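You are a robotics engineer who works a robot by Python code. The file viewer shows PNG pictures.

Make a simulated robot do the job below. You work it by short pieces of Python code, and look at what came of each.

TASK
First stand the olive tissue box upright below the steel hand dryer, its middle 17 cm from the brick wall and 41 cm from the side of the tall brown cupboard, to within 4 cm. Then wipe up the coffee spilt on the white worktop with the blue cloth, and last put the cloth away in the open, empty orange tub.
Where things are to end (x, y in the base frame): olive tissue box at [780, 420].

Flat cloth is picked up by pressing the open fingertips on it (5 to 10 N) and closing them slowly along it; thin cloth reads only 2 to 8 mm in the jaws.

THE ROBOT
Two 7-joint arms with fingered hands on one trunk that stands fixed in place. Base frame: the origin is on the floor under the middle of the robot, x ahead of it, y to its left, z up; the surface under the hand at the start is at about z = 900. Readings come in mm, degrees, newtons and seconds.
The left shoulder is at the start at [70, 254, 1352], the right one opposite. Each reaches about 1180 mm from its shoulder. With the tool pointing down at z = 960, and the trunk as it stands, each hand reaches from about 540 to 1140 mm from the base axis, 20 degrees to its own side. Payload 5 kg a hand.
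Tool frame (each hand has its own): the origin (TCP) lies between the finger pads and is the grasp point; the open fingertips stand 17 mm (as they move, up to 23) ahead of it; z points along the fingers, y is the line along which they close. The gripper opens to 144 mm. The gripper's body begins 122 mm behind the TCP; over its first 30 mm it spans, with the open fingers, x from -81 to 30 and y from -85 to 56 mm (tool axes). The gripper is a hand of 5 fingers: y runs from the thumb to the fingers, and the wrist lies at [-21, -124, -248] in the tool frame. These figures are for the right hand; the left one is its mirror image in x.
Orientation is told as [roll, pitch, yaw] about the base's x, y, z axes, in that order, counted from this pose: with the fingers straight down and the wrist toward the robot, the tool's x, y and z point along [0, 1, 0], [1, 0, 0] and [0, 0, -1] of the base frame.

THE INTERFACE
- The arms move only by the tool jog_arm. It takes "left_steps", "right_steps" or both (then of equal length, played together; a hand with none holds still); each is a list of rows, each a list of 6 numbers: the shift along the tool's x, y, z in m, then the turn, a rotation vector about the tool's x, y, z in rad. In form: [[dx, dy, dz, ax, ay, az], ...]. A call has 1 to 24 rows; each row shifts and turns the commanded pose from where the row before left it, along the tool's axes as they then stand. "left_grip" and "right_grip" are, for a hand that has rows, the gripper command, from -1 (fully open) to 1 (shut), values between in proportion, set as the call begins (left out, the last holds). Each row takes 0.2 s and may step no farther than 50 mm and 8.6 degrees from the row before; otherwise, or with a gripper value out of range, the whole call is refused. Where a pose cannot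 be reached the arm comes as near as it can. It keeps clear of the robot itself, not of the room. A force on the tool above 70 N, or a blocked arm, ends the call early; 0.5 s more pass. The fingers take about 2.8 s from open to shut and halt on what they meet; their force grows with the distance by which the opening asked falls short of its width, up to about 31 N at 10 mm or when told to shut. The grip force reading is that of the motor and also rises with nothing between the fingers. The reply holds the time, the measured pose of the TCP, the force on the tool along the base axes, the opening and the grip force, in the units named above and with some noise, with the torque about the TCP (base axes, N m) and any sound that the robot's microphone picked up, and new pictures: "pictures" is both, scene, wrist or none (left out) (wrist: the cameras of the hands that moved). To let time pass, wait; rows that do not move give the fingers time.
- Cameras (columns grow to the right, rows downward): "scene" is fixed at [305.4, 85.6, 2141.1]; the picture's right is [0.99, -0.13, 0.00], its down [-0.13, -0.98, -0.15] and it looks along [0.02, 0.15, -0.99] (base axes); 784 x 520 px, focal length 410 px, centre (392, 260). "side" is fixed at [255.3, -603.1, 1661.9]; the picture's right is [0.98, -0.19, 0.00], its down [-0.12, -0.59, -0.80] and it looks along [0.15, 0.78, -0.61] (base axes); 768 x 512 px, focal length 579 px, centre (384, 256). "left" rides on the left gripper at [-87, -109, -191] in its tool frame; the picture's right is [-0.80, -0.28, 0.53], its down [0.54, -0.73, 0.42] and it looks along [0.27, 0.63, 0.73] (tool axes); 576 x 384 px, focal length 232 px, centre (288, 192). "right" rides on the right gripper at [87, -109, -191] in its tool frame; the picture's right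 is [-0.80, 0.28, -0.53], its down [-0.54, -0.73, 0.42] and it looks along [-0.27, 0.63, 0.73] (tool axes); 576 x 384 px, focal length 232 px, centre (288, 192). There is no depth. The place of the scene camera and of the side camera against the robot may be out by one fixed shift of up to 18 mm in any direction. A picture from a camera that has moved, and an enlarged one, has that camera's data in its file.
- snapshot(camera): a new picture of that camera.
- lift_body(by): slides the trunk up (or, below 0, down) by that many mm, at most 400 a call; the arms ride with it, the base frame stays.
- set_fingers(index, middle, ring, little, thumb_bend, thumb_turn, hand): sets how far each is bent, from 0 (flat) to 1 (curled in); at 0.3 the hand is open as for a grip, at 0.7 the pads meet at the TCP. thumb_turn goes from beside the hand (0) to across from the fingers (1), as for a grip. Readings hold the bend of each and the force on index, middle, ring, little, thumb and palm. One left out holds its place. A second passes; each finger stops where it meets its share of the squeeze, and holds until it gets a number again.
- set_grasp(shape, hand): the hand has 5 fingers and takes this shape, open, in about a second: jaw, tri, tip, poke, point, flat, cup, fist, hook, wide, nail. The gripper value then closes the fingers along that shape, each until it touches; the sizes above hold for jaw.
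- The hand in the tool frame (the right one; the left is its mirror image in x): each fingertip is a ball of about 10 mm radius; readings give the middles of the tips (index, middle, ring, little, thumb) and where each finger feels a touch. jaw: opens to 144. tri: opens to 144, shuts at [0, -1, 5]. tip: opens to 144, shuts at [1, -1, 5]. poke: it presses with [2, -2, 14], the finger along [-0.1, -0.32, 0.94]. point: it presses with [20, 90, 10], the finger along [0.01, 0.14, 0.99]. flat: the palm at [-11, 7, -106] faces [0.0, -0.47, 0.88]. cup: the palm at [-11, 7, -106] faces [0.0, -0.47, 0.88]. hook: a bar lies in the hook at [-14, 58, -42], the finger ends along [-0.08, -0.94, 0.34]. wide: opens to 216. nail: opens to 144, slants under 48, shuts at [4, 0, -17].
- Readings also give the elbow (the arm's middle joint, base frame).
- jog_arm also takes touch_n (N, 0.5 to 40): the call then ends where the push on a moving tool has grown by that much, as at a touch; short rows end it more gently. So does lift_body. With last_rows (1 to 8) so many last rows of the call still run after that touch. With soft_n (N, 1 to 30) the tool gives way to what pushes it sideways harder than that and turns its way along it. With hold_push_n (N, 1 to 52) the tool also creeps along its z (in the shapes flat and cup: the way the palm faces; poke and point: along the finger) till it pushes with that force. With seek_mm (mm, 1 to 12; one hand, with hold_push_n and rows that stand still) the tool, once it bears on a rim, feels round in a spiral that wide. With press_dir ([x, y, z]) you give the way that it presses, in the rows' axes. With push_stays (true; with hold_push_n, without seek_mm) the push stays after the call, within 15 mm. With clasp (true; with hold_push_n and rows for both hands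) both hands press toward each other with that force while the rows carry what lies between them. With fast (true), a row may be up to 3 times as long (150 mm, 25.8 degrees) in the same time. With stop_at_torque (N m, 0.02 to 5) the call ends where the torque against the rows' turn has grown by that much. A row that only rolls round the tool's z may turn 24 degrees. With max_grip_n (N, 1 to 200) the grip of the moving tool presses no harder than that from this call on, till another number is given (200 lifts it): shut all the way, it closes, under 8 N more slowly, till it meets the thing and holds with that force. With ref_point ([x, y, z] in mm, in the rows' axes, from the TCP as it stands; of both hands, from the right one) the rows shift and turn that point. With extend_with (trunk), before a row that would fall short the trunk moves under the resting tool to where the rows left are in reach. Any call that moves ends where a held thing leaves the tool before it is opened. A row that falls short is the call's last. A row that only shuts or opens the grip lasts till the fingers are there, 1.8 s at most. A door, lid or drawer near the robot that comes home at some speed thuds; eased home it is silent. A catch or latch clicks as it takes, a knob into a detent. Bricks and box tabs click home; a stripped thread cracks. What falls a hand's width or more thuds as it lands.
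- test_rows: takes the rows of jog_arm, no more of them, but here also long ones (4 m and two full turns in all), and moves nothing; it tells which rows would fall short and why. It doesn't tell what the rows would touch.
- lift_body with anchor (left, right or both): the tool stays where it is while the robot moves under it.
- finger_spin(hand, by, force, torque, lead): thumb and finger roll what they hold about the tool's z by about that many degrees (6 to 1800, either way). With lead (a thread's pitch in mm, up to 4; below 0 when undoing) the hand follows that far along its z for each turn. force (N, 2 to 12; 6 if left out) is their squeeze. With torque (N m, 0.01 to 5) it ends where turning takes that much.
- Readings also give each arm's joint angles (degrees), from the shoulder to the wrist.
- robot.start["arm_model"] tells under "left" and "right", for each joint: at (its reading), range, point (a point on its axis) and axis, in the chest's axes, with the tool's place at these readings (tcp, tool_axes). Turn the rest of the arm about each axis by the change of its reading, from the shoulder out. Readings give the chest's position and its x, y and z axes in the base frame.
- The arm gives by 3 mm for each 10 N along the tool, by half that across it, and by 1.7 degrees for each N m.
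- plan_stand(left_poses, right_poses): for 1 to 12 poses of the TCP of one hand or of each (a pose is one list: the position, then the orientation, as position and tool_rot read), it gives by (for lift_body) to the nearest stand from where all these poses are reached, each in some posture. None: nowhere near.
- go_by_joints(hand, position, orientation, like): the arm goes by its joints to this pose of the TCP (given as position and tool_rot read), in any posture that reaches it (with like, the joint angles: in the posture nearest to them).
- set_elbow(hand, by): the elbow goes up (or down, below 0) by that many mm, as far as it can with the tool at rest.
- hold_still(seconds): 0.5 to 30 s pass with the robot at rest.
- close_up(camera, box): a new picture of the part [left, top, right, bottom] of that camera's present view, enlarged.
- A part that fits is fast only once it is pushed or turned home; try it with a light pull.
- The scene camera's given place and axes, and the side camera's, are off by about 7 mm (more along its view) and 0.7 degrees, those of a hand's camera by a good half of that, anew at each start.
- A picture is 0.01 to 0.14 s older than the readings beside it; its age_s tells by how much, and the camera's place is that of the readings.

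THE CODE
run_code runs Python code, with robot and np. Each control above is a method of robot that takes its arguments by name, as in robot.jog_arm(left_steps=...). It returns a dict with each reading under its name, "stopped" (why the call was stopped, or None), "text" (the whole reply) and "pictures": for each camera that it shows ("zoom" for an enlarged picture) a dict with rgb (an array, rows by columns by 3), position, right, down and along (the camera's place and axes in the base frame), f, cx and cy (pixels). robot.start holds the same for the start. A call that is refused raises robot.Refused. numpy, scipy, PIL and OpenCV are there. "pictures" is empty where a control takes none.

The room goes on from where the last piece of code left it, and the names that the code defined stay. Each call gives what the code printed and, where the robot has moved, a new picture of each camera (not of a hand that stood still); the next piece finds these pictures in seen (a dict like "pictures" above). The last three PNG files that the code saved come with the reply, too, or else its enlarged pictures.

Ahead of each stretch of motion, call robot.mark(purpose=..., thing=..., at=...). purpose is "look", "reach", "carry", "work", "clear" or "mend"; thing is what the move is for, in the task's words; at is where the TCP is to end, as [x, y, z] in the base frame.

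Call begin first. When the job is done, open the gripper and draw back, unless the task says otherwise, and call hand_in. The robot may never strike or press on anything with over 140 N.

Request:
begin()

```text
The code runs in /workdir/runs/start0.
time: 0.0
left_position: [625.6, 553.8, 1257.4]
left_tool_rot: [0.0, 0.1, -0.1]
left_force: [-0.3, 0.5, -1.1]
left_torque: [0.02, 0.0, -0.02]
left_width: 143.6
left_grasp_force: 0.0
left_shape: jaw
left_bend: [0.3, 0.3, 0.3, 0.3, 0.3, 0.97]
left_finger forces: [0.0, 0.1, 0.0, 0.0, 0.0, 0.0]
left_fingertips: [[-9.7, 81.0, 4.8], [15.9, 82.2, 6.3], [38.9, 83.6, 0.3], [61.2, 80.9, -27.7], [0.1, -83.0, 3.0]]
left_joint angles: [31.6, 66.9, 5.8, 113.7, 68.6, -98.8, 19.6]
left_elbow: [194.1, 688.1, 1218.4]
right_position: [646.3, 6.4, 1285.4]
right_tool_rot: [-0.1, 0.1, 0.1]
right_force: [0.0, 0.4, 0.2]
right_torque: [-0.01, 0.0, 0.01]
right_width: 143.8
right_grasp_force: 0.0
right_shape: jaw
right_bend: [0.3, 0.3, 0.3, 0.3, 0.3, 0.97]
right_finger forces: [0.0, 0.0, 0.1, 0.0, 0.1, 0.0]
right_fingertips: [[9.3, 81.2, 5.3], [-16.2, 81.9, 6.0], [-38.8, 82.8, -0.3], [-61.0, 79.4, -26.0], [0.0, -82.7, 3.3]]
right_joint angles: [104.8, 28.2, -81.6, 116.2, -108.8, 96.3, -94.5]
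right_elbow: [481.0, -443.7, 1466.9]
trunk travel left (down, up): [-450.0, 490.0]
chest position: [7.2, 2.8, 1351.3]
chest axes: [[1.0, -0.0002, -0.005], [0.0002, 1.0, -0.0022], [0.005, 0.0022, 1.0]]
at 0 s; pictures: scene, right, left, side
```

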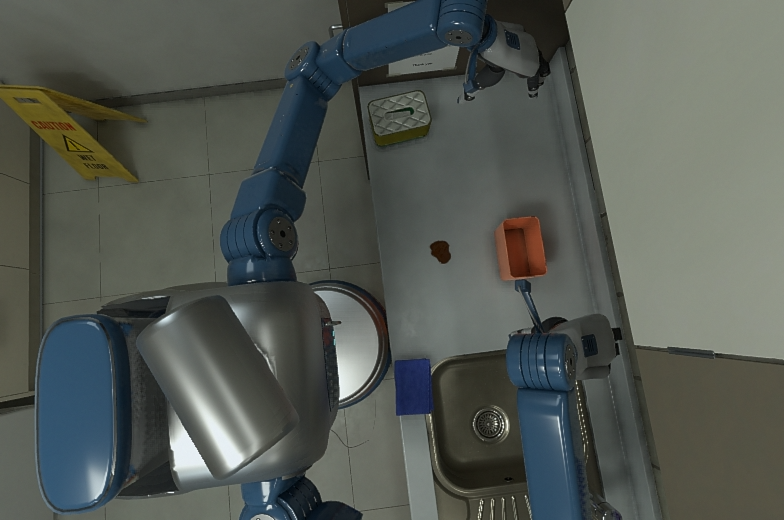

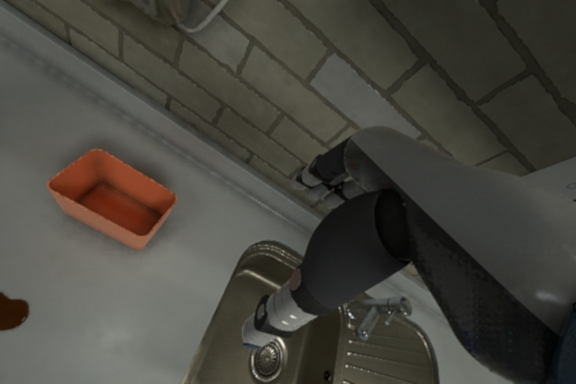

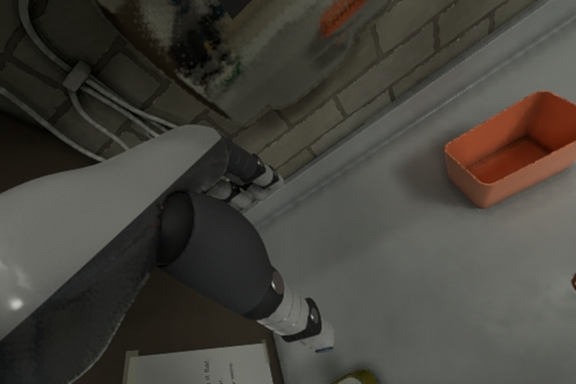

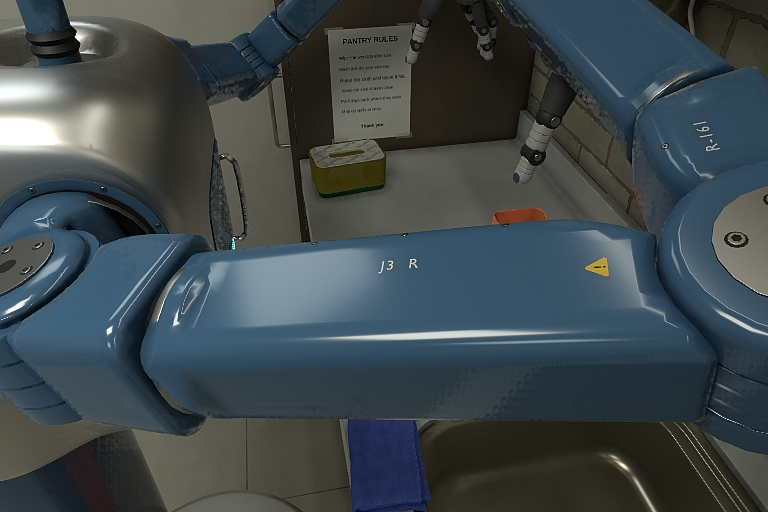

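```python
import numpy as np, json
from PIL import Image
S=robot.start
print(S.keys())
for k,v in S['pictures'].items():
    print(k,{a:(b if a!='rgb' else b.shape) for a,b in v.items()})
print(S['arm_model'])
z1=robot.close_up(camera='scene',box=[350,70,460,160])
z2=robot.close_up(camera='side',box=[290,120,410,210])
z3=robot.close_up(camera='scene',box=[370,335,480,435])
print(z1.keys())
```

```text
dict_keys(['stopped', 'text', 'time', 'left_position', 'left_tool_rot', 'left_force', 'left_torque', 'left_width', 'left_grasp_force', 'left_shape', 'left_bend', 'left_finger forces', 'left_fingertips', 'left_joint angles', 'left_elbow', 'right_position', 'right_tool_rot', 'right_force', 'right_torque', 'right_width', 'right_grasp_force', 'right_shape', 'right_bend', 'right_finger forces', 'right_fingertips', 'right_joint angles', 'right_elbow', 'trunk travel left (down, up)', 'chest position', 'chest axes', 'pictures', 'arm_model'])
scene {'position': array([ 305.4,   85.6, 2141.1]), 'right': array([ 0.9911, -0.1333,  0.    ]), 'down': array([-0.1317, -0.9795, -0.1526]), 'along': array([ 0.0203,  0.1512, -0.9883]), 'f': 409.8, 'cx': 392.0, 'cy': 260.0, 'age_s': 0.076, 'rgb': (520, 784, 3)}
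right {'position': array([ 539.4,   94.3, 1477. ]), 'right': array([ 0.2835, -0.7962,  0.5343]), 'down': array([-0.7273, -0.5418, -0.4214]), 'along': array([ 0.625 , -0.2692, -0.7328]), 'f': 232.4, 'cx': 288.0, 'cy': 192.0, 'age_s': 0.047, 'rgb': (384, 576, 3)}
left {'position': array([ 515.2,  466.5, 1449.7]), 'right': array([-0.2838, -0.7972, -0.5328]), 'down': array([-0.7266,  0.5414, -0.423 ]), 'along': array([ 0.6257,  0.2671, -0.7329]), 'f': 232.4, 'cx': 288.0, 'cy': 192.0, 'age_s': 0.049, 'rgb': (384, 576, 3)}
side {'position': array([ 255.3, -603.1, 1661.9]), 'right': array([ 0.9809, -0.1947,  0.    ]), 'down': array([-0.1179, -0.5936, -0.7961]), 'along': array([ 0.155 ,  0.7809, -0.6052]), 'f': 578.6, 'cx': 384.0, 'cy': 256.0, 'age_s': 0.108, 'rgb': (512, 768, 3)}
{'left': {'at': [31.61, 66.9, 5.76, 113.66, 68.6, -98.76, 19.62], 'range': [[-66.0, 170.0], [-23.0, 147.0], [-147.0, 147.0], [2.0, 144.0], [-164.0, 164.0], [-115.0, 115.0], [-172.0, 172.0]], 'point': [[63.2, 168.8, 1.1], [63.2, 250.8, 1.3], [92.3, 380.0, -45.2], [188.2, 683.0, -132.4], [295.4, 666.9, -39.6], [485.1, 568.6, 162.0], [518.6, 568.7, 118.4]], 'axis': [[0.0, -1.0, -0.0022], [0.849, -0.0011, 0.5285], [-0.2073, -0.9206, 0.331], [0.5689, -0.3887, -0.7247], [-0.6457, 0.3346, -0.6863], [-0.2666, -0.9411, -0.208], [-0.6088, -0.0029, 0.7933]], 'slides': [False, False, False, False, False, False, False], 'tcp': [611.5, 548.2, -85.2], 'tool_axes': [[0.0002, 1.0, 0.0038], [1.0, -0.0003, 0.0088], [0.0088, 0.0038, -1.0]]}, 'right': {'at': [104.84, 28.22, -81.55, 116.2, -108.77, 96.29, -94.48], 'range': [[-66.0, 170.0], [-23.0, 147.0], [-147.0, 147.0], [2.0, 144.0], [-164.0, 164.0], [-115.0, 115.0], [-172.0, 172.0]], 'point': [[63.2, -174.6, 0.4], [63.2, -256.7, 0.2], [182.6, -323.1, 32.3], [475.8, -447.5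, 116.7], [508.4, -312.0, 147.0], [507.0, -21.1, 187.4], [540.5, -20.9, 143.7]], 'axis': [[0.0, -1.0, -0.0022], [0.2609, 0.0021, -0.9654], [0.8506, -0.4733, 0.2289], [-0.3252, -0.1315, 0.9365], [-0.0049, 0.9905, 0.1374], [-0.7907, 0.0803, -0.6069], [0.609, 0.0024, -0.7932]], 'slides': [False, False, False, False, False, False, False], 'tcp': [633.5, 1.0, -59.7], 'tool_axes': [[0.0003, 1.0, 0.0032], [1.0, -0.0003, 0.009], [0.009, 0.0032, -1.0]]}}
dict_keys(['stopped', 'text', '5.78 times; it has an f, cx and cy of its own', 'pictures'])
at 0 s; pictures: 002_zoom.png, 003_zoom.png, 004_zoom.png
```

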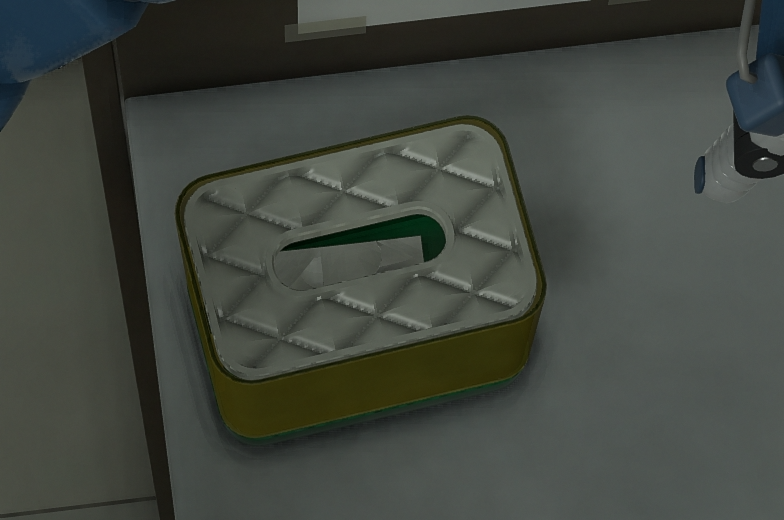

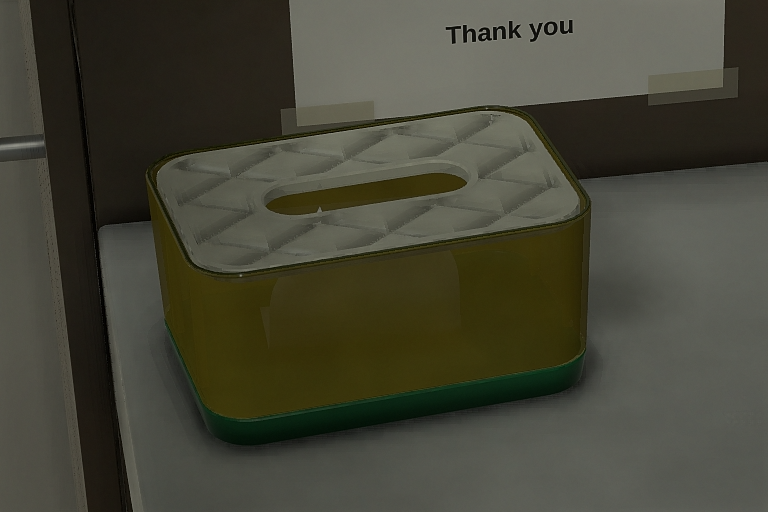

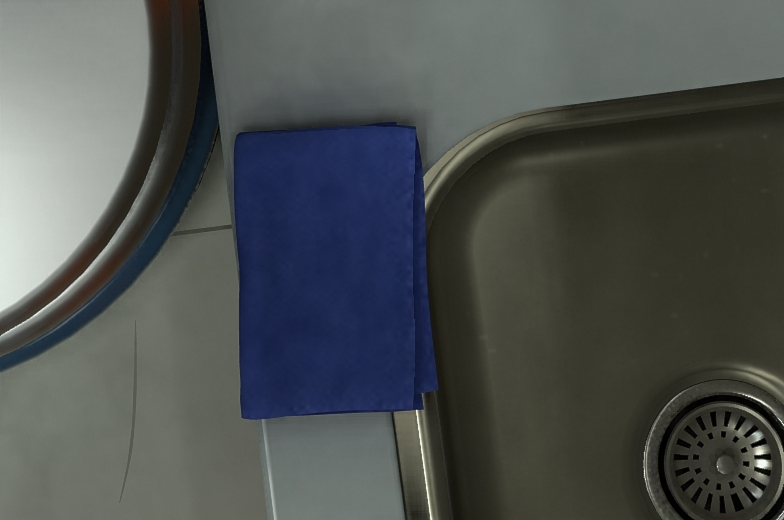

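```python
from scipy.spatial.transform import Rotation as Rot
def ray(p,u,v):
    d=np.array(p['along'])+np.array(p['right'])*(u-p['cx'])/p['f']+np.array(p['down'])*(v-p['cy'])/p['f']
    return np.array(p['position']),d/np.linalg.norm(d)
def onz(p,u,v,z=900):
    o,d=ray(p,u,v); return o+d*(z-o[2])/d[2]
def proj(p,X):
    q=np.array(X,float)-np.array(p['position']); a=q@np.array(p['along'])
    return np.array([p['cx']+p['f']*(q@np.array(p['right']))/a,p['cy']+p['f']*(q@np.array(p['down']))/a])
def tri(*obs):
    A=np.zeros((3,3));b=np.zeros(3)
    for p,u,v in obs:
        o,d=ray(p,u,v);M=np.eye(3)-np.outer(d,d);A+=M;b+=M@o
    X=np.linalg.solve(A,b)
    return X,[round(float(np.linalg.norm(np.cross(X-ray(p,u,v)[0],ray(p,u,v)[1]))),1) for p,u,v in obs]
np.set_printoptions(precision=1,suppress=True)
Z1=z1['pictures']['zoom'];Z2=z2['pictures']['zoom'];Z3=z3['pictures']['zoom']
SC=S['pictures']['scene'];SD=S['pictures']['side'];L0=S['pictures']['left'];R0=S['pictures']['right']
print('worktop corner',tri((Z1,126,98),(Z2,100,226)))
print('slot left',tri((Z1,273,262),(Z2,265,201)))
print('slot right',tri((Z1,452,230),(Z2,471,177)))
print('top FL',tri((Z1,232,378),(Z2,215,277)))
print('top FR',tri((Z1,542,303),(Z2,590,212)))
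print('top BL',tri((Z1,184,187),(Z2,152,165)))
print('top BR',tri((Z1,492,119),(Z2,510,108)))
print('bot FL',tri((Z1,237,442),(Z2,228,443)),onz(Z1,237,442),onz(Z2,228,443))
print('bot FR',tri((Z1,522,378),(Z2,578,384)),onz(Z1,522,378),onz(Z2,578,384))
for u,v in [(235,132),(416,126),(438,390),(415,410),(242,418)]: print('cloth',onz(Z3,u,v,905))
print('spill',onz(SC,440,251))
for u,v in [(501,218),(539,216),(548,274),(509,279)]: print('tub',onz(SC,u,v,990))
z4=robot.close_up(camera='scene',box=[410,190,570,300])
z5=robot.close_up(camera='side',box=[320,400,480,511])
z6=robot.close_up(camera='scene',box=[440,0,700,230])
```

```text
worktop corner (array([303.7, 857.3, 901.7]), [3.6, 3.6])
slot left (array([369.8, 701.7, 987.5]), [4.6, 4.6])
slot right (array([463.7, 707.4, 986.9]), [3.4, 3.4])
top FL (array([340.8, 642.1, 985. ]), [5.0, 5.0])
top FR (array([505.9, 659.2, 989.7]), [5.5, 5.5])
top BL (array([326.9, 751.5, 984.7]), [2.4, 2.4])
top BR (array([492.3, 764.6, 990.5]), [2.9, 2.9])
bot FL (array([341.1, 644.8, 901.2]), [5.1, 5.1]) [336.  645.7 900. ] [346.3 646.2 900. ]
bot FR (array([501.8, 659.7, 903.9]), [4.4, 4.4]) [498.  661.9 900. ] [507.5 666.1 900. ]
cloth [299.2 -22.4 905. ]
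cloth [401.1 -32.8 905. ]
cloth [ 392.2 -175.9  905. ]
cloth [ 377.9 -184.7  905. ]
cloth [ 282.3 -176.1  905. ]
spill [480.9 283.6 900. ]
tub [657.4 341.4 990. ]
tub [767.3 332.6 990. ]
tub [760.8 163.2 990. ]
tub [649.  163.9 990. ]
at 0 s; pictures: 005_zoom.png, 006_zoom.png, 007_zoom.png
```

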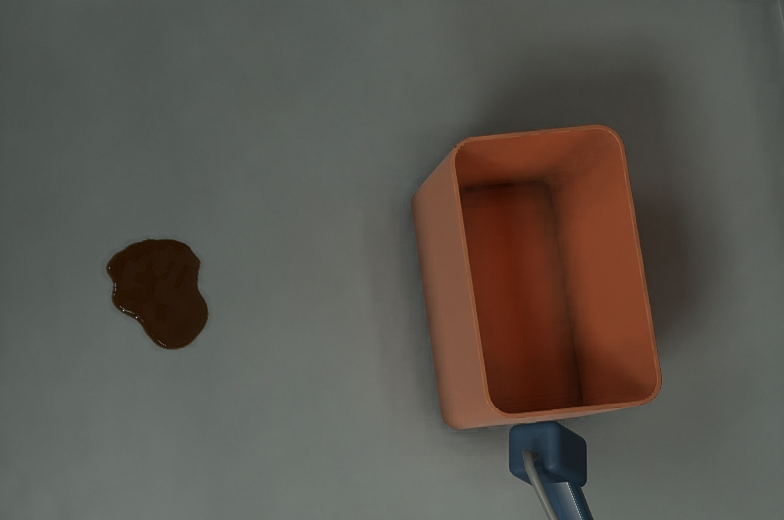

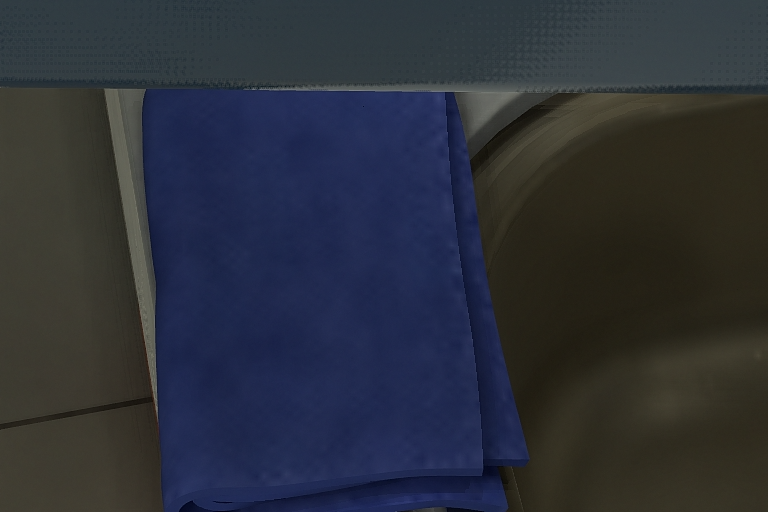

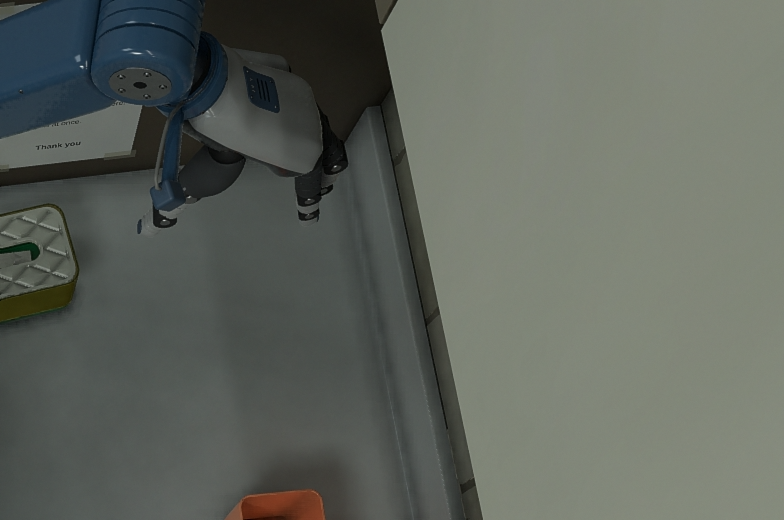

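```python
import cv2
def save(img,name,scale=1,gamma=1.0):
    a=np.array(img).astype(np.float32)/255
    a=(a**gamma*255).astype(np.uint8)
    if scale!=1: a=cv2.resize(a,None,fx=scale,fy=scale,interpolation=cv2.INTER_CUBIC)
    Image.fromarray(a).save(name)
Z4=z4['pictures']['zoom'];Z5=z5['pictures']['zoom'];Z6=z6['pictures']['zoom']
save(L0['rgb'],'l0.png',2,0.6);save(R0['rgb'],'r0.png',2,0.6);save(SD['rgb'],'sd0.png',1.6,0.6)
```

```text
at 0 s; pictures: l0.png, r0.png, sd0.png
```

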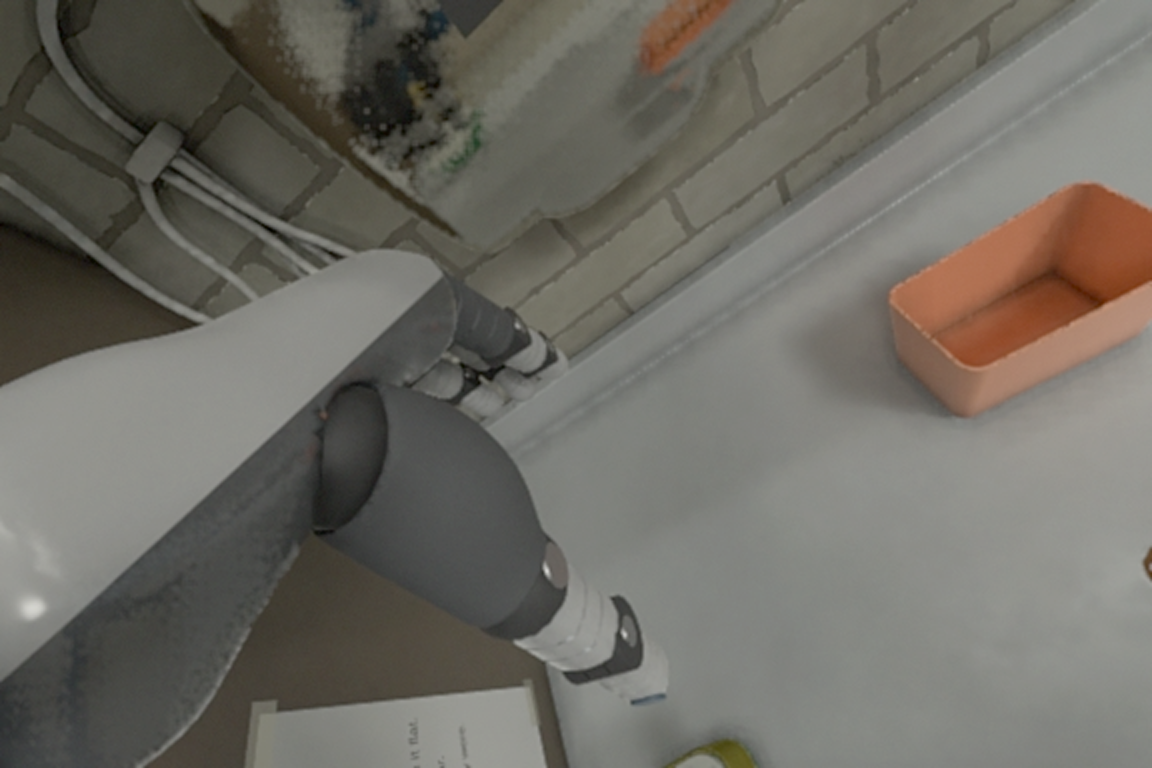

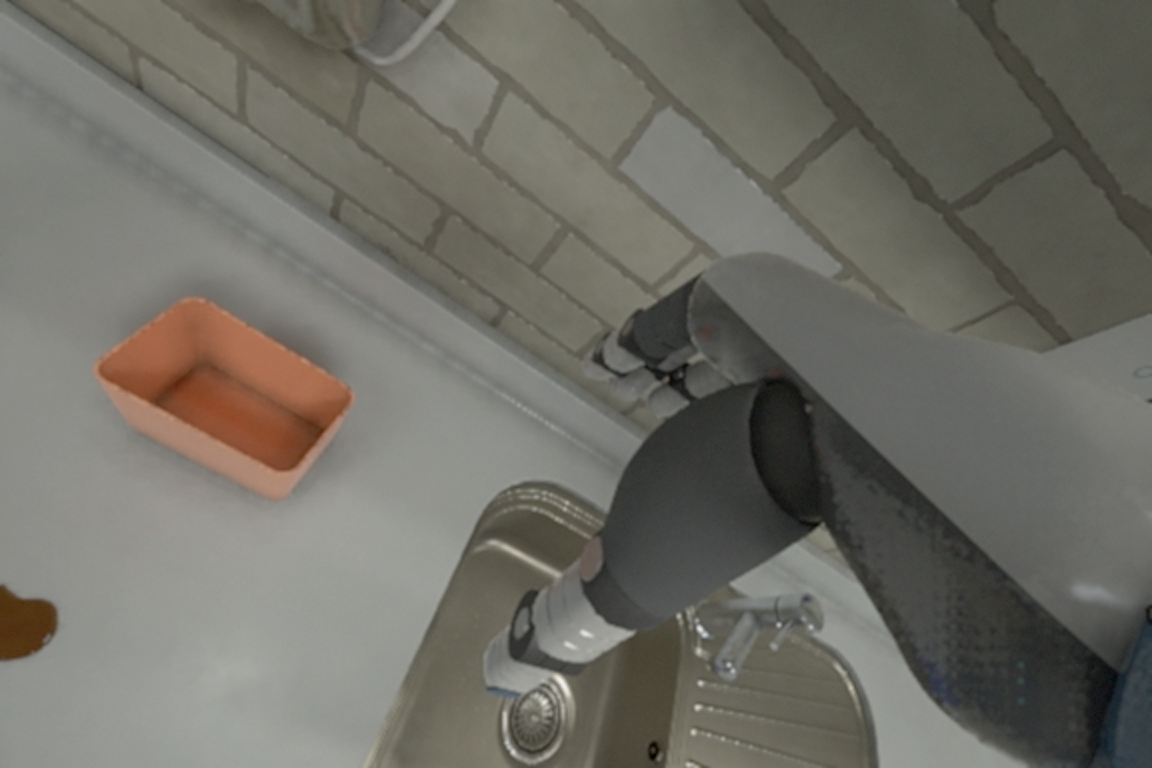

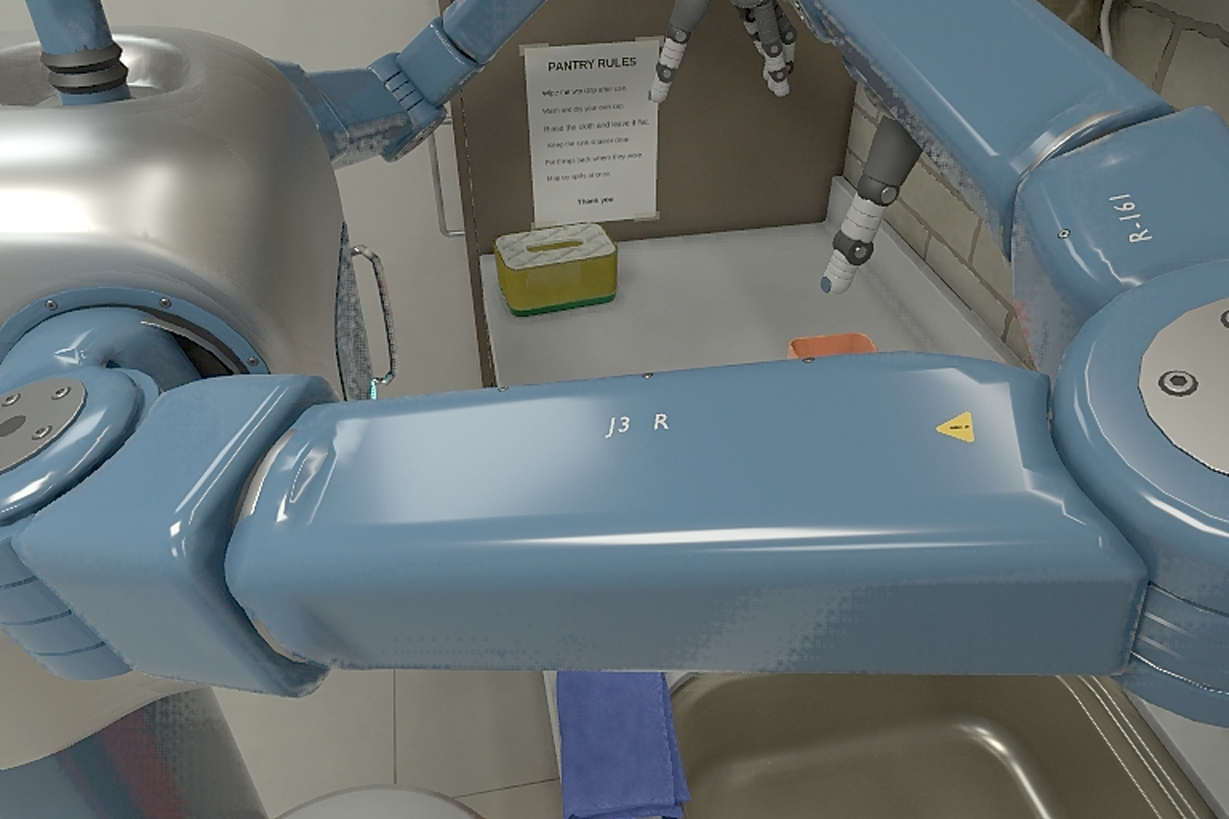

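```python
def Rof(rpy):
    R0_=np.array([[0,1,0],[1,0,0],[0,0,-1]],float).T
    return Rot.from_euler('xyz',rpy,degrees=True).as_matrix()@R0_
def tips(r,h):
    R=Rof(r[h+'_tool_rot']);return np.array(r[h+'_position'])+np.array(r[h+'_fingertips'])@R.T
print(tips(S,'left'),tips(S,'right'))
for P,n in [(Z6,'z6'),(Z1,'z1'),(SD,'sd')]:
    print(n,[proj(P,t) for t in tips(S,'left')])
print('sd right',[proj(SD,t) for t in tips(S,'right')])
# tub rim corners: near-left(+y,-x), far-left, far-right, near-right
print('NL',tri((L0,891/2,296/2),(R0,96/2,370/2)),tri((L0,891/2,296/2),(R0,96/2,370/2),(Z4,458,143)))
print('NL b',tri((L0,975/2,369/2),(R0,96/2,370/2)),tri((L0,975/2,369/2),(R0,96/2,370/2),(Z4,458,143)))
print('FL',tri((L0,891/2,296/2),(R0,194/2,298/2)),tri((L0,891/2,296/2),(R0,194/2,298/2),(Z4,616,130)))
print('FR',tri((L0,1085/2,183/2),(R0,353/2,395/2)),tri((L0,1085/2,183/2),(R0,353/2,395/2),(Z4,657,397)))
print('NR',tri((Z4,495,412),(R0,287/2,472/2)))
z7=robot.close_up(camera='left',box=[90,0,420,220])
z8=robot.close_up(camera='right',box=[90,0,270,120])
z9=robot.close_up(camera='left',box=[420,70,576,230])
```

```text
[[ 706.6  544.  1252.5]
 [ 707.8  569.6 1251. ]
 [ 709.3  592.6 1257. ]
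 [ 706.7  614.9 1285. ]
 [ 542.6  554.  1254.5]] [[ 727.5   15.8 1279.9]
 [ 728.2   -9.7 1279.3]
 [ 729.2  -32.3 1285.6]
 [ 725.9  -54.4 1311.4]
 [ 563.6    6.2 1282.2]]
z6 [array([315.9, 232.8]), array([311.9, 210.6]), array([311.2, 186.8]), array([314. , 150.8]), array([157.7, 242.4])]
z1 [array([1150.7,  190.5]), array([1140.6,  133.9]), array([1138.7,   73.1]), array([1146. ,  -18.9]), array([746.4, 215.1])]
sd [array([488.6,  61.4]), array([485. ,  58.1]), array([482.4,  51.8]), array([479.2,  35.5]), array([411.4,  64. ])]
sd right [array([635.7, 168.6]), array([646.3, 178.1]), array([658. , 182.3]), array([671.6, 173.2]), array([525.1, 182.4])]
NL (array([ 700.6,  308.6, 1041.5]), [40.8, 40.8]) (array([ 679.4,  313.7, 1050. ]), [54.7, 31.3, 33.2])
NL b (array([ 668.4,  303.6, 1008.9]), [1.3, 1.3]) (array([ 662.4,  312.1, 1017.6]), [5.1, 12.6, 16.8])
FL (array([ 764.9,  302.5, 1007.3]), [0.5, 0.5]) (array([ 757. ,  309.8, 1016.7]), [3.7, 11.6, 14.6])
FR (array([ 759.3,  140.9, 1010.5]), [0.3, 0.3]) (array([ 749.1,  150.9, 1023.5]), [2.4, 12.0, 12.7])
NR (array([810.8, 202.7, 484.3]), [2.2, 2.2])
at 0 s; pictures: 008_zoom.png, 009_zoom.png, 010_zoom.png
```

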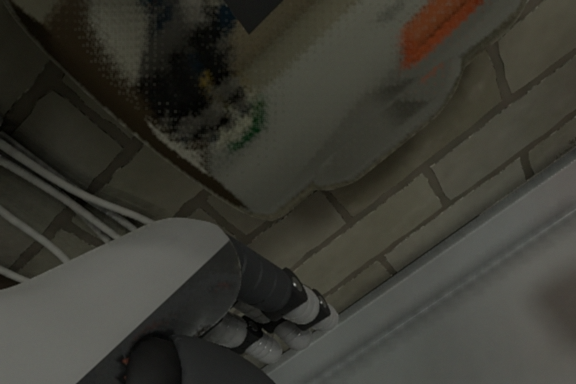

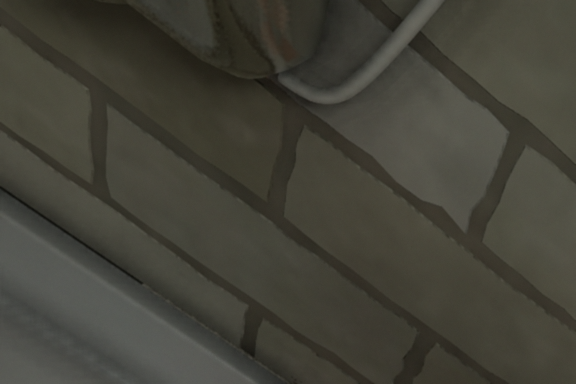

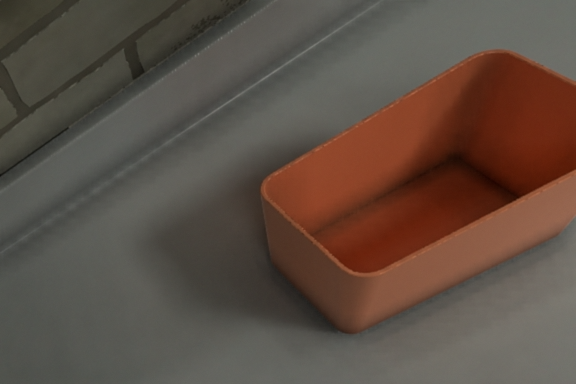

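```python
def onx(p,u,v,x):
    o,d=ray(p,u,v); return o+d*(x-o[0])/d[0]
for x in [780,820,860,900,950]:
    print(x,'L lowleft',onx(L0,475/2,247/2,x),'L bump',onx(L0,560/2,217/2,x),onx(L0,700/2,100/2,x),'L right',onx(L0,775/2,10/2,x),'Lup',onx(L0,200/2,20/2,x),'R',onx(R0,345/2,48/2,x),onx(R0,255/2,2/2,x))
print('splash foot',onz(L0,1150/2,35/2),onz(L0,520/2,458/2),onz(R0,10/2,70/2),onz(R0,620/2,468/2))
a=robot.close_up(camera='scene',box=[450,40,560,113]);ZA=a['pictures']['zoom']
a=robot.close_up(camera='side',box=[395,0,515,80]);ZB=a['pictures']['zoom']
a=robot.close_up(camera='side',box=[475,140,595,230]);ZC=a['pictures']['zoom']
print([proj(ZA,t) for t in tips(S,'left')]);print([proj(ZB,t) for t in tips(S,'left')]);print([proj(ZC,t) for t in tips(S,'right')])
```

```text
780 L lowleft [ 780.   549.  1305.1] L bump [ 780.   496.  1283.5] [ 780.   392.9 1285.4] L right [ 780.   342.5 1298.8] Lup [ 780.   557.2 1455.2] R [ 780.   217.8 1311.7] [ 780.   264.4 1300. ]
820 L lowleft [ 820.   561.4 1283.2] L bump [ 820.   500.5 1258.4] [ 820.   381.7 1260.6] L right [ 820.   323.8 1276. ] Lup [ 820.   570.9 1456. ] R [ 820.   238.3 1284.2] [ 820.   292.7 1270.6]
860 L lowleft [ 860.   573.9 1261.4] L bump [ 860.   505.  1233.3] [ 860.   370.6 1235.8] L right [ 860.   305.  1253.2] Lup [ 860.   584.6 1456.8] R [ 860.   258.8 1256.8] [ 860.   320.9 1241.2]
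900 L lowleft [ 900.   586.3 1239.5] L bump [ 900.   509.4 1208.2] [ 900.   359.5 1211. ] L right [ 900.   286.3 1230.4] Lup [ 900.   598.3 1457.6] R [ 900.   279.3 1229.3] [ 900.   349.2 1211.7]
950 L lowleft [ 950.   601.9 1212.2] L bump [ 950.   515.  1176.9] [ 950.   345.6 1180. ] L right [ 950.   262.9 1201.9] Lup [ 950.   615.5 1458.7] R [ 950.   305.  1194.9] [ 950.   384.6 1174.9]
splash foot [ 935.6 -109.1  900. ] [921.6 802.1 900. ] [944.3 654.3 900. ] [ 935.3 -242.4  900. ]
[array([615.1, 448.4]), array([602.7, 378.7]), array([600.3, 303.8]), array([609.3, 190.3]), array([116.6, 478.9])]
[array([598.8, 393. ]), array([576.1, 371.8]), array([559.5, 331.5]), array([539. , 227.1]), array([104.8, 409.6])]
[array([956.8, 162.7]), array([1017.4,  216.8]), array([1083.5,  240.5]), array([1161.3,  188.9]), array([327.8, 241.3])]
at 0 s; pictures: 011_zoom.png, 012_zoom.png, 013_zoom.png
```

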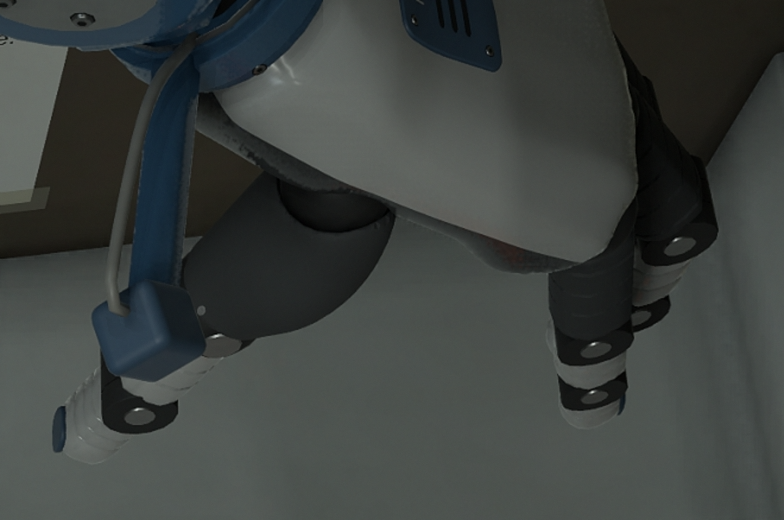

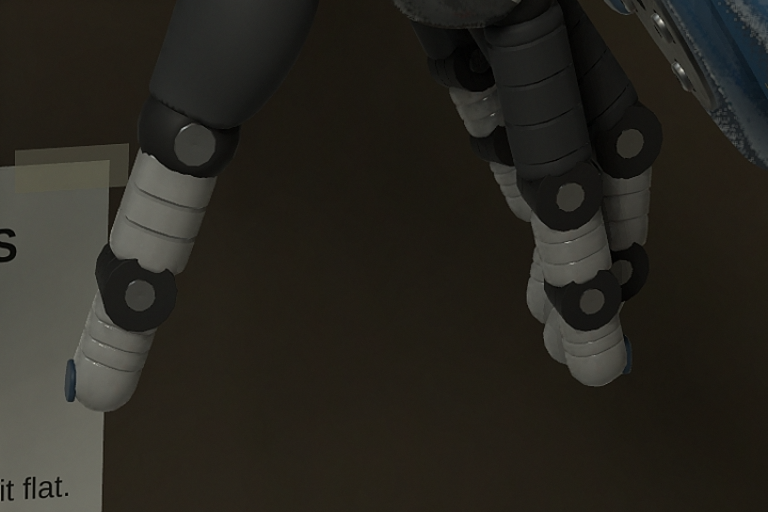

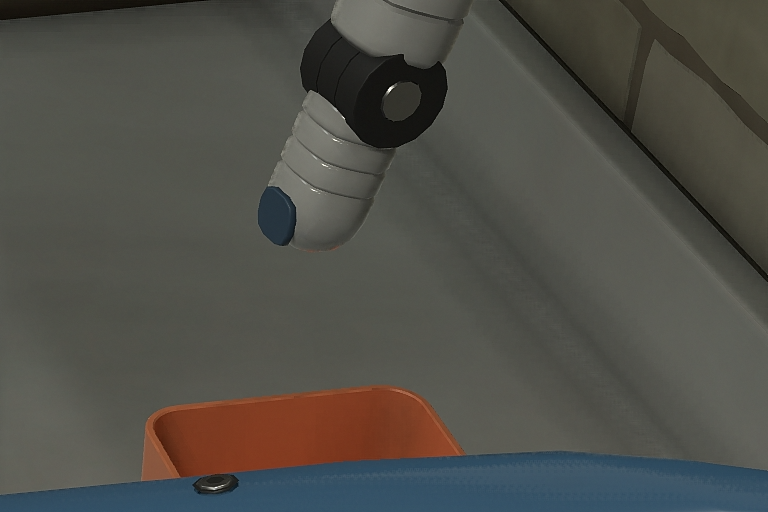

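```python
from scipy.optimize import least_squares
def corr(p,c):
    R=Rot.from_rotvec(np.radians(c[3:6])).as_matrix()
    q=dict(p);q['position']=np.array(p['position'])+c[:3]
    for k in('right','down','along'):q[k]=R@np.array(p[k])
    return q
tl=tips(S,'left');tr=tips(S,'right')
known=[(tl[4],[('sc',ZA,86,435),('sd',ZB,106,380)]),(tl[0],[('sc',ZA,590,400),('sd',ZB,596,356)]),(tr[4],[('sd',ZC,319,206)])]
unk={'tubNL':[('l',L0,975/2,369/2),('r',R0,96/2,370/2),('sc',Z4,458,143),('sd',ZC,152,412)],
'tubFL':[('l',L0,891/2,296/2),('r',R0,194/2,298/2),('sc',Z4,616,130),('sd',ZC,405,389)],
'tubFR':[('l',L0,1085/2,183/2),('r',R0,353/2,395/2),('sc',Z4,657,397)],
'tubNR':[('r',R0,287/2,472/2),('sc',Z4,495,412)],
'drain':[('r',R0,535/2,720/2),('sc',Z3,724,464)],
'wcorner':[('sc',Z1,126,98),('sd',Z2,100,226)],
'slotL':[('sc',Z1,273,262),('sd',Z2,265,201)],'slotR':[('sc',Z1,452,230),('sd',Z2,471,177)],
'tFL':[('sc',Z1,232,378),('sd',Z2,215,277)],'tFR':[('sc',Z1,542,303),('sd',Z2,590,212)],
'tBL':[('sc',Z1,184,187),('sd',Z2,152,165)],'tBR':[('sc',Z1,492,119),('sd',Z2,510,108)],
'clothc':[('sc',Z3,438,390),('sd',Z5,528,461)],'clothc2':[('sc',Z3,415,410),('sd',Z5,484,470)]}
del unk['clothc2']
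names=list(unk)
X0=[tri(*[(p,u,v) for _,p,u,v in unk[n]])[0] for n in names]
def cams(x):
    return {'sc':np.r_[x[0:3]+x[24:27],x[3:6]],'sd':np.r_[x[6:9]+x[24:27],x[9:12]],'l':x[12:18],'r':x[18:24]}
def res(x):
    C=cams(x);r=[]
    def e(c,p,u,v,X,s):
        q=corr(p,C[c]);o,d=ray(q,u,v);return np.cross(X-o,d)/s
    for X,ob in known:
        for c,p,u,v in ob:r+=list(e(c,p,u,v,X,1.5))
    for i,n in enumerate(names):
        X=x[27+3*i:30+3*i]
        for c,p,u,v in unk[n]:r+=list(e(c,p,u,v,X,2.0))
        if n=='wcorner':r.append((X[2]-900)/2)
    r+=list(x[0:3]/5)+list(x[3:6]/.5)+list(x[6:9]/5)+list(x[9:12]/.5)+list(x[12:15]/3)+list(x[15:18]/.3)+list(x[18:21]/3)+list(x[21:24]/.3)+list(x[24:27]/9)
    return np.array(r)
sol=least_squares(res,np.r_[np.zeros(27),np.ravel(X0)])
CC=cams(sol.x);print({k:np.round(v,2) for k,v in CC.items()},sol.cost)
for i,n in enumerate(names):print(n,sol.x[27+3*i:30+3*i])
sc=lambda p:corr(p,CC['sc']);sd=lambda p:corr(p,CC['sd'])
print('box top edges')
for u,v in [(270,381),(520,322),(215,173),(450,119),(180,225),(208,345),(510,145),(544,280)]:print(onz(sc(Z1),u,v,988))
for u,v in [(235,132),(416,126),(438,390),(415,410),(242,418)]: print('cloth',onz(sc(Z3),u,v,905))
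for u,v in [(108,268),(160,239),(200,265),(208,312),(172,349),(120,312)]: print('spill',onz(sc(Z4),u,v,900))
for u,v in [(207,5),(235,230),(272,515),(395,420),(405,515),(430,180),(560,108)]: print('edge',onz(sc(Z3),u,v,900))
```

```text
{'sc': array([ 7.8, -9.1,  0.9, -0.5, -0.1,  0.3]), 'sd': array([ 0.9, -5.3, -1.7, -0.3,  0.1,  0. ]), 'l': array([-0.1, -0.1, -0.1,  0. ,  0. , -0.1]), 'r': array([-2.2,  2.7,  1.8,  0.3,  0.1,  0.1])} 8.863975784755425
tubNL [ 663.6  307.7 1018.7]
tubFL [ 758.5  305.7 1017.3]
tubFR [ 754.5  145.5 1016.6]
tubNR [ 664.9  150.3 1000.4]
drain [ 586.9 -300.2  740.6]
wcorner [305.8 834.5 899.8]
slotL [372.  681.9 984.6]
slotR [465.6 688.3 983.6]
tFL [343.3 622.1 982.8]
tFR [507.7 640.6 986.5]
tBL [329.2 731.  981.7]
tBR [494.  745.7 986.6]
clothc [ 403.6 -197.7  900.1]
box top edges
[361.6 615.5 988. ]
[493.9 631.1 988. ]
[347.6 733.1 988. ]
[473.4 747.5 988. ]
[326.  706.6 988. ]
[332.4 639.1 988. ]
[502.6 729.  988. ]
[509.5 652.4 988. ]
cloth [309.2 -43.  905. ]
cloth [411.4 -52.9 905. ]
cloth [ 403.2 -196.6  905. ]
cloth [ 389.  -205.5  905. ]
cloth [ 293.  -197.3  905. ]
spill [460.6 281.2 900. ]
spill [497.  295.8 900. ]
spill [520.3 275.5 900. ]
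spill [520.9 244.2 900. ]
spill [494.1 223.2 900. ]
spill [464.2 251.5 900. ]
edge [302.5  29.1 900. ]
edge [302.2 -97.  900. ]
edge [ 302.7 -251.6  900. ]
edge [ 377.5 -210.5  900. ]
edge [ 375.9 -261.2  900. ]
edge [415.4 -84.  900. ]
edge [494.6 -54.1 900. ]
at 0 s; pictures: none, as the robot has not moved
```

```python
from scipy.spatial.transform import Slerp
from scipy.interpolate import CubicSpline, PchipInterpolator
last=dict(S)
def upd(r):
    global last
    for k,v in r.items():
        if k not in('pictures',): last[k]=v
    return r
def pose(h): return np.array(last[h+'_position'],float),Rof(last[h+'_tool_rot'])
def rows_from(p0,R0_,poses):
    rows=[];p,R=p0,R0_
    for q,Q in poses:
        rows.append(list(R.T@(np.array(q)-p)/1000)+list(Rot.from_matrix(R.T@Q).as_rotvec()));p,R=np.array(q,float),Q
    return [[float(x) for x in r] for r in rows]
def path(h,wps,n=None,vmax=42,wmax=7.6,ease=True):
    """wps: list of (pos,rpy); smooth curve through them, eased at both ends"""
    p0=np.array(last[h+'_position'],float);e0=np.array(last[h+'_tool_rot'],float)
    W=np.array([np.r_[p0,e0]]+[np.r_[p,e] for p,e in wps],float)
    seg=np.maximum(np.linalg.norm(np.diff(W[:,:3],axis=0),axis=1)/vmax,np.linalg.norm(np.diff(W[:,3:],axis=0),axis=1)/wmax)+1e-6
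    t=np.r_[0,np.cumsum(seg)]
    f=PchipInterpolator(t,W,axis=0) if len(W)>2 else (lambda s:W[0]+np.outer(s/t[-1],W[1]-W[0]))
    s=np.linspace(0,t[-1],600);D=f(s)
    c=np.r_[0,np.cumsum(np.maximum(np.linalg.norm(np.diff(D[:,:3],axis=0),axis=1)/vmax,np.linalg.norm(np.diff(D[:,3:],axis=0),axis=1)/wmax)+1e-9)]
    def prof(n):
        w=np.ones(n)
        if ease and n>=4:
            w[0]=w[-1]=.4;w[1]=w[-2]=.8
        return w
    if n is None:
        n=1
        while prof(n).sum()<c[-1]:n+=1
    w=prof(n);u=np.cumsum(w)/w.sum()*c[-1]
    D=f(np.interp(u,c,s))
    return rows_from(p0,Rof(e0),[(d[:3],Rof(d[3:])) for d in D]),D
def show(r,hs=('left','right')):
    upd(r);print('t',r['time'],'stopped',r['stopped'])
    for h in hs:
        print(h,{k[len(h)+1:]:v for k,v in r.items() if k.startswith(h+'_') and k[len(h)+1:] not in('shape',)})
    print({k:v for k,v in r.items() if not k.startswith(('left_','right_')) and k not in('text','pictures','time','stopped','chest axes')})
rows,D=path('left',[([480,640,1130],[0,0,70]),([420,681,1045],[0,0,96.5])])
print(len(rows));print(D)
t=robot.test_rows(left_steps=rows+[[0,0,.04,0,0,0],[0,0,.04,0,0,0]]);print(t['text'])
print(robot.plan_stand(left_poses=[[420,681,965,0,0,96.5],[780,420,965,0,0,0],[780,420,1020,0,0,0]],right_poses=[[345,-122,905,0,0,84],[490,260,905,0,0,45],[710,228,1020,0,0,0]])['text'])
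```

```text
15
[[ 620.   556.7 1254.9    0.     0.1    2.8]
 [ 608.6  562.8 1248.9    0.     0.1    8.6]
 [ 594.2  570.7 1239.8    0.     0.1   15.8]
 [ 579.6  578.9 1229.     0.     0.    23. ]
 [ 564.8  587.6 1216.7    0.     0.    30.2]
 [ 549.8  596.5 1203.1    0.     0.    37.4]
 [ 534.6  605.7 1188.3    0.     0.    44.6]
 [ 519.3  615.2 1172.6    0.     0.    51.8]
 [ 503.8  624.9 1156.1    0.     0.    59. ]
 [ 488.2  634.8 1139.1    0.     0.    66.2]
 [ 472.5  644.9 1121.2    0.     0.    73.4]
 [ 456.4  655.7 1099.8    0.     0.    80.6]
 [ 439.9  667.  1075.7    0.     0.    87.8]
 [ 426.7  676.3 1055.3    0.     0.    93.6]
 [ 420.   681.  1045.     0.     0.    96.5]]
every row is in reach
left fingertips at the last pose, as now bent (base frame): [[417.0, 761.0, 962.0], [392.0, 759.0, 961.0], [369.0, 757.0, 967.0], [347.0, 752.0, 994.0], [427.0, 597.0, 964.0]]
by: 0.0
at 0 s; pictures: scene, side
```

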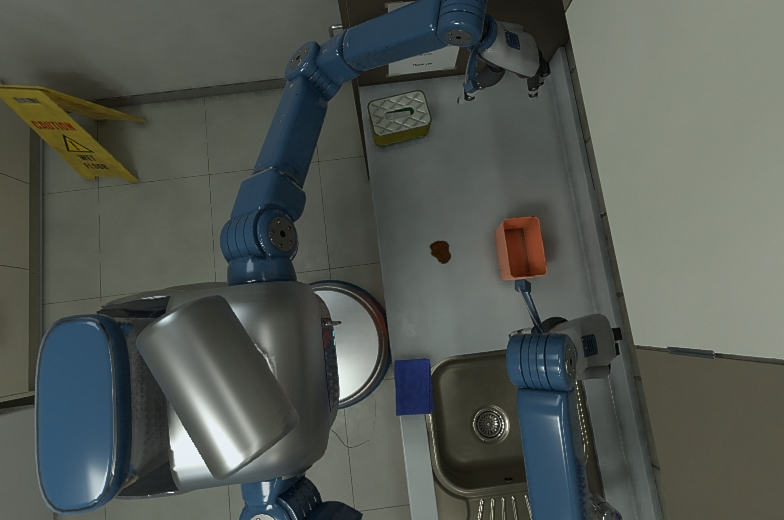

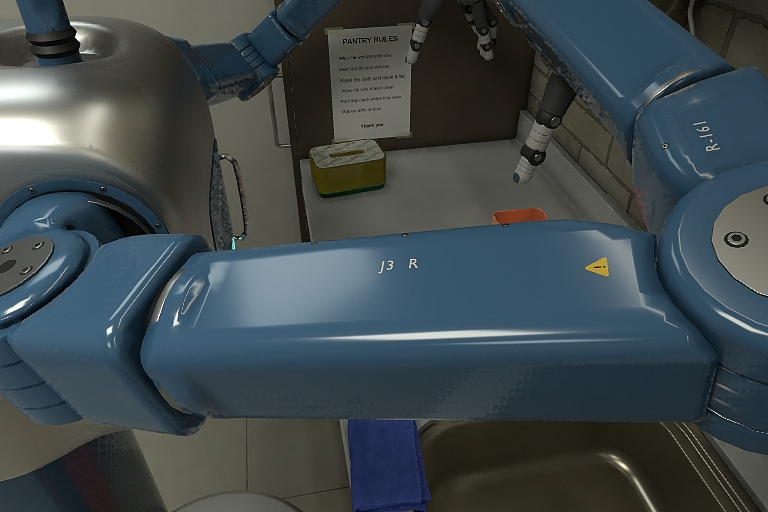

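```python
robot.mark(purpose='reach',thing='olive tissue box',at=[420,682,965])
r=robot.jog_arm(left_steps=rows,left_grip=-1,pictures='both');show(r,['left'])
L1=r['pictures']['left'];save(L1['rgb'],'l1.png',2,0.6)
```

```text
t 4.2 stopped None
left {'position': [416.7, 677.9, 1046.4], 'tool_rot': [-0.2, -0.2, 96.4], 'force': [0.6, 0.5, 0.0], 'torque': [-0.01, -0.02, 0.01], 'width': 143.7, 'grasp_force': 0.1, 'bend': [0.3, 0.3, 0.3, 0.3, 0.3, 0.97], 'finger forces': [0.1, 0.0, 0.1, 0.0, 0.1, 0.0], 'fingertips': [[-9.7, 81.0, 4.8], [15.9, 82.2, 6.3], [38.9, 83.6, 0.3], [61.2, 80.9, -27.7], [0.1, -83.0, 3.0]], 'joint angles': [-43.5, 71.8, 44.4, 129.5, 44.8, -115.2, 112.4], 'elbow': [2.9, 706.9, 1245.4]}
{"left joints allow a turn about the tool's z of": [280.0, -10.0], 'trunk travel left (down, up)': [-450.0, 490.0], 'chest position': [5.0, 3.6, 1351.9]}
at 4 s; pictures: scene, left, side, l1.png
```

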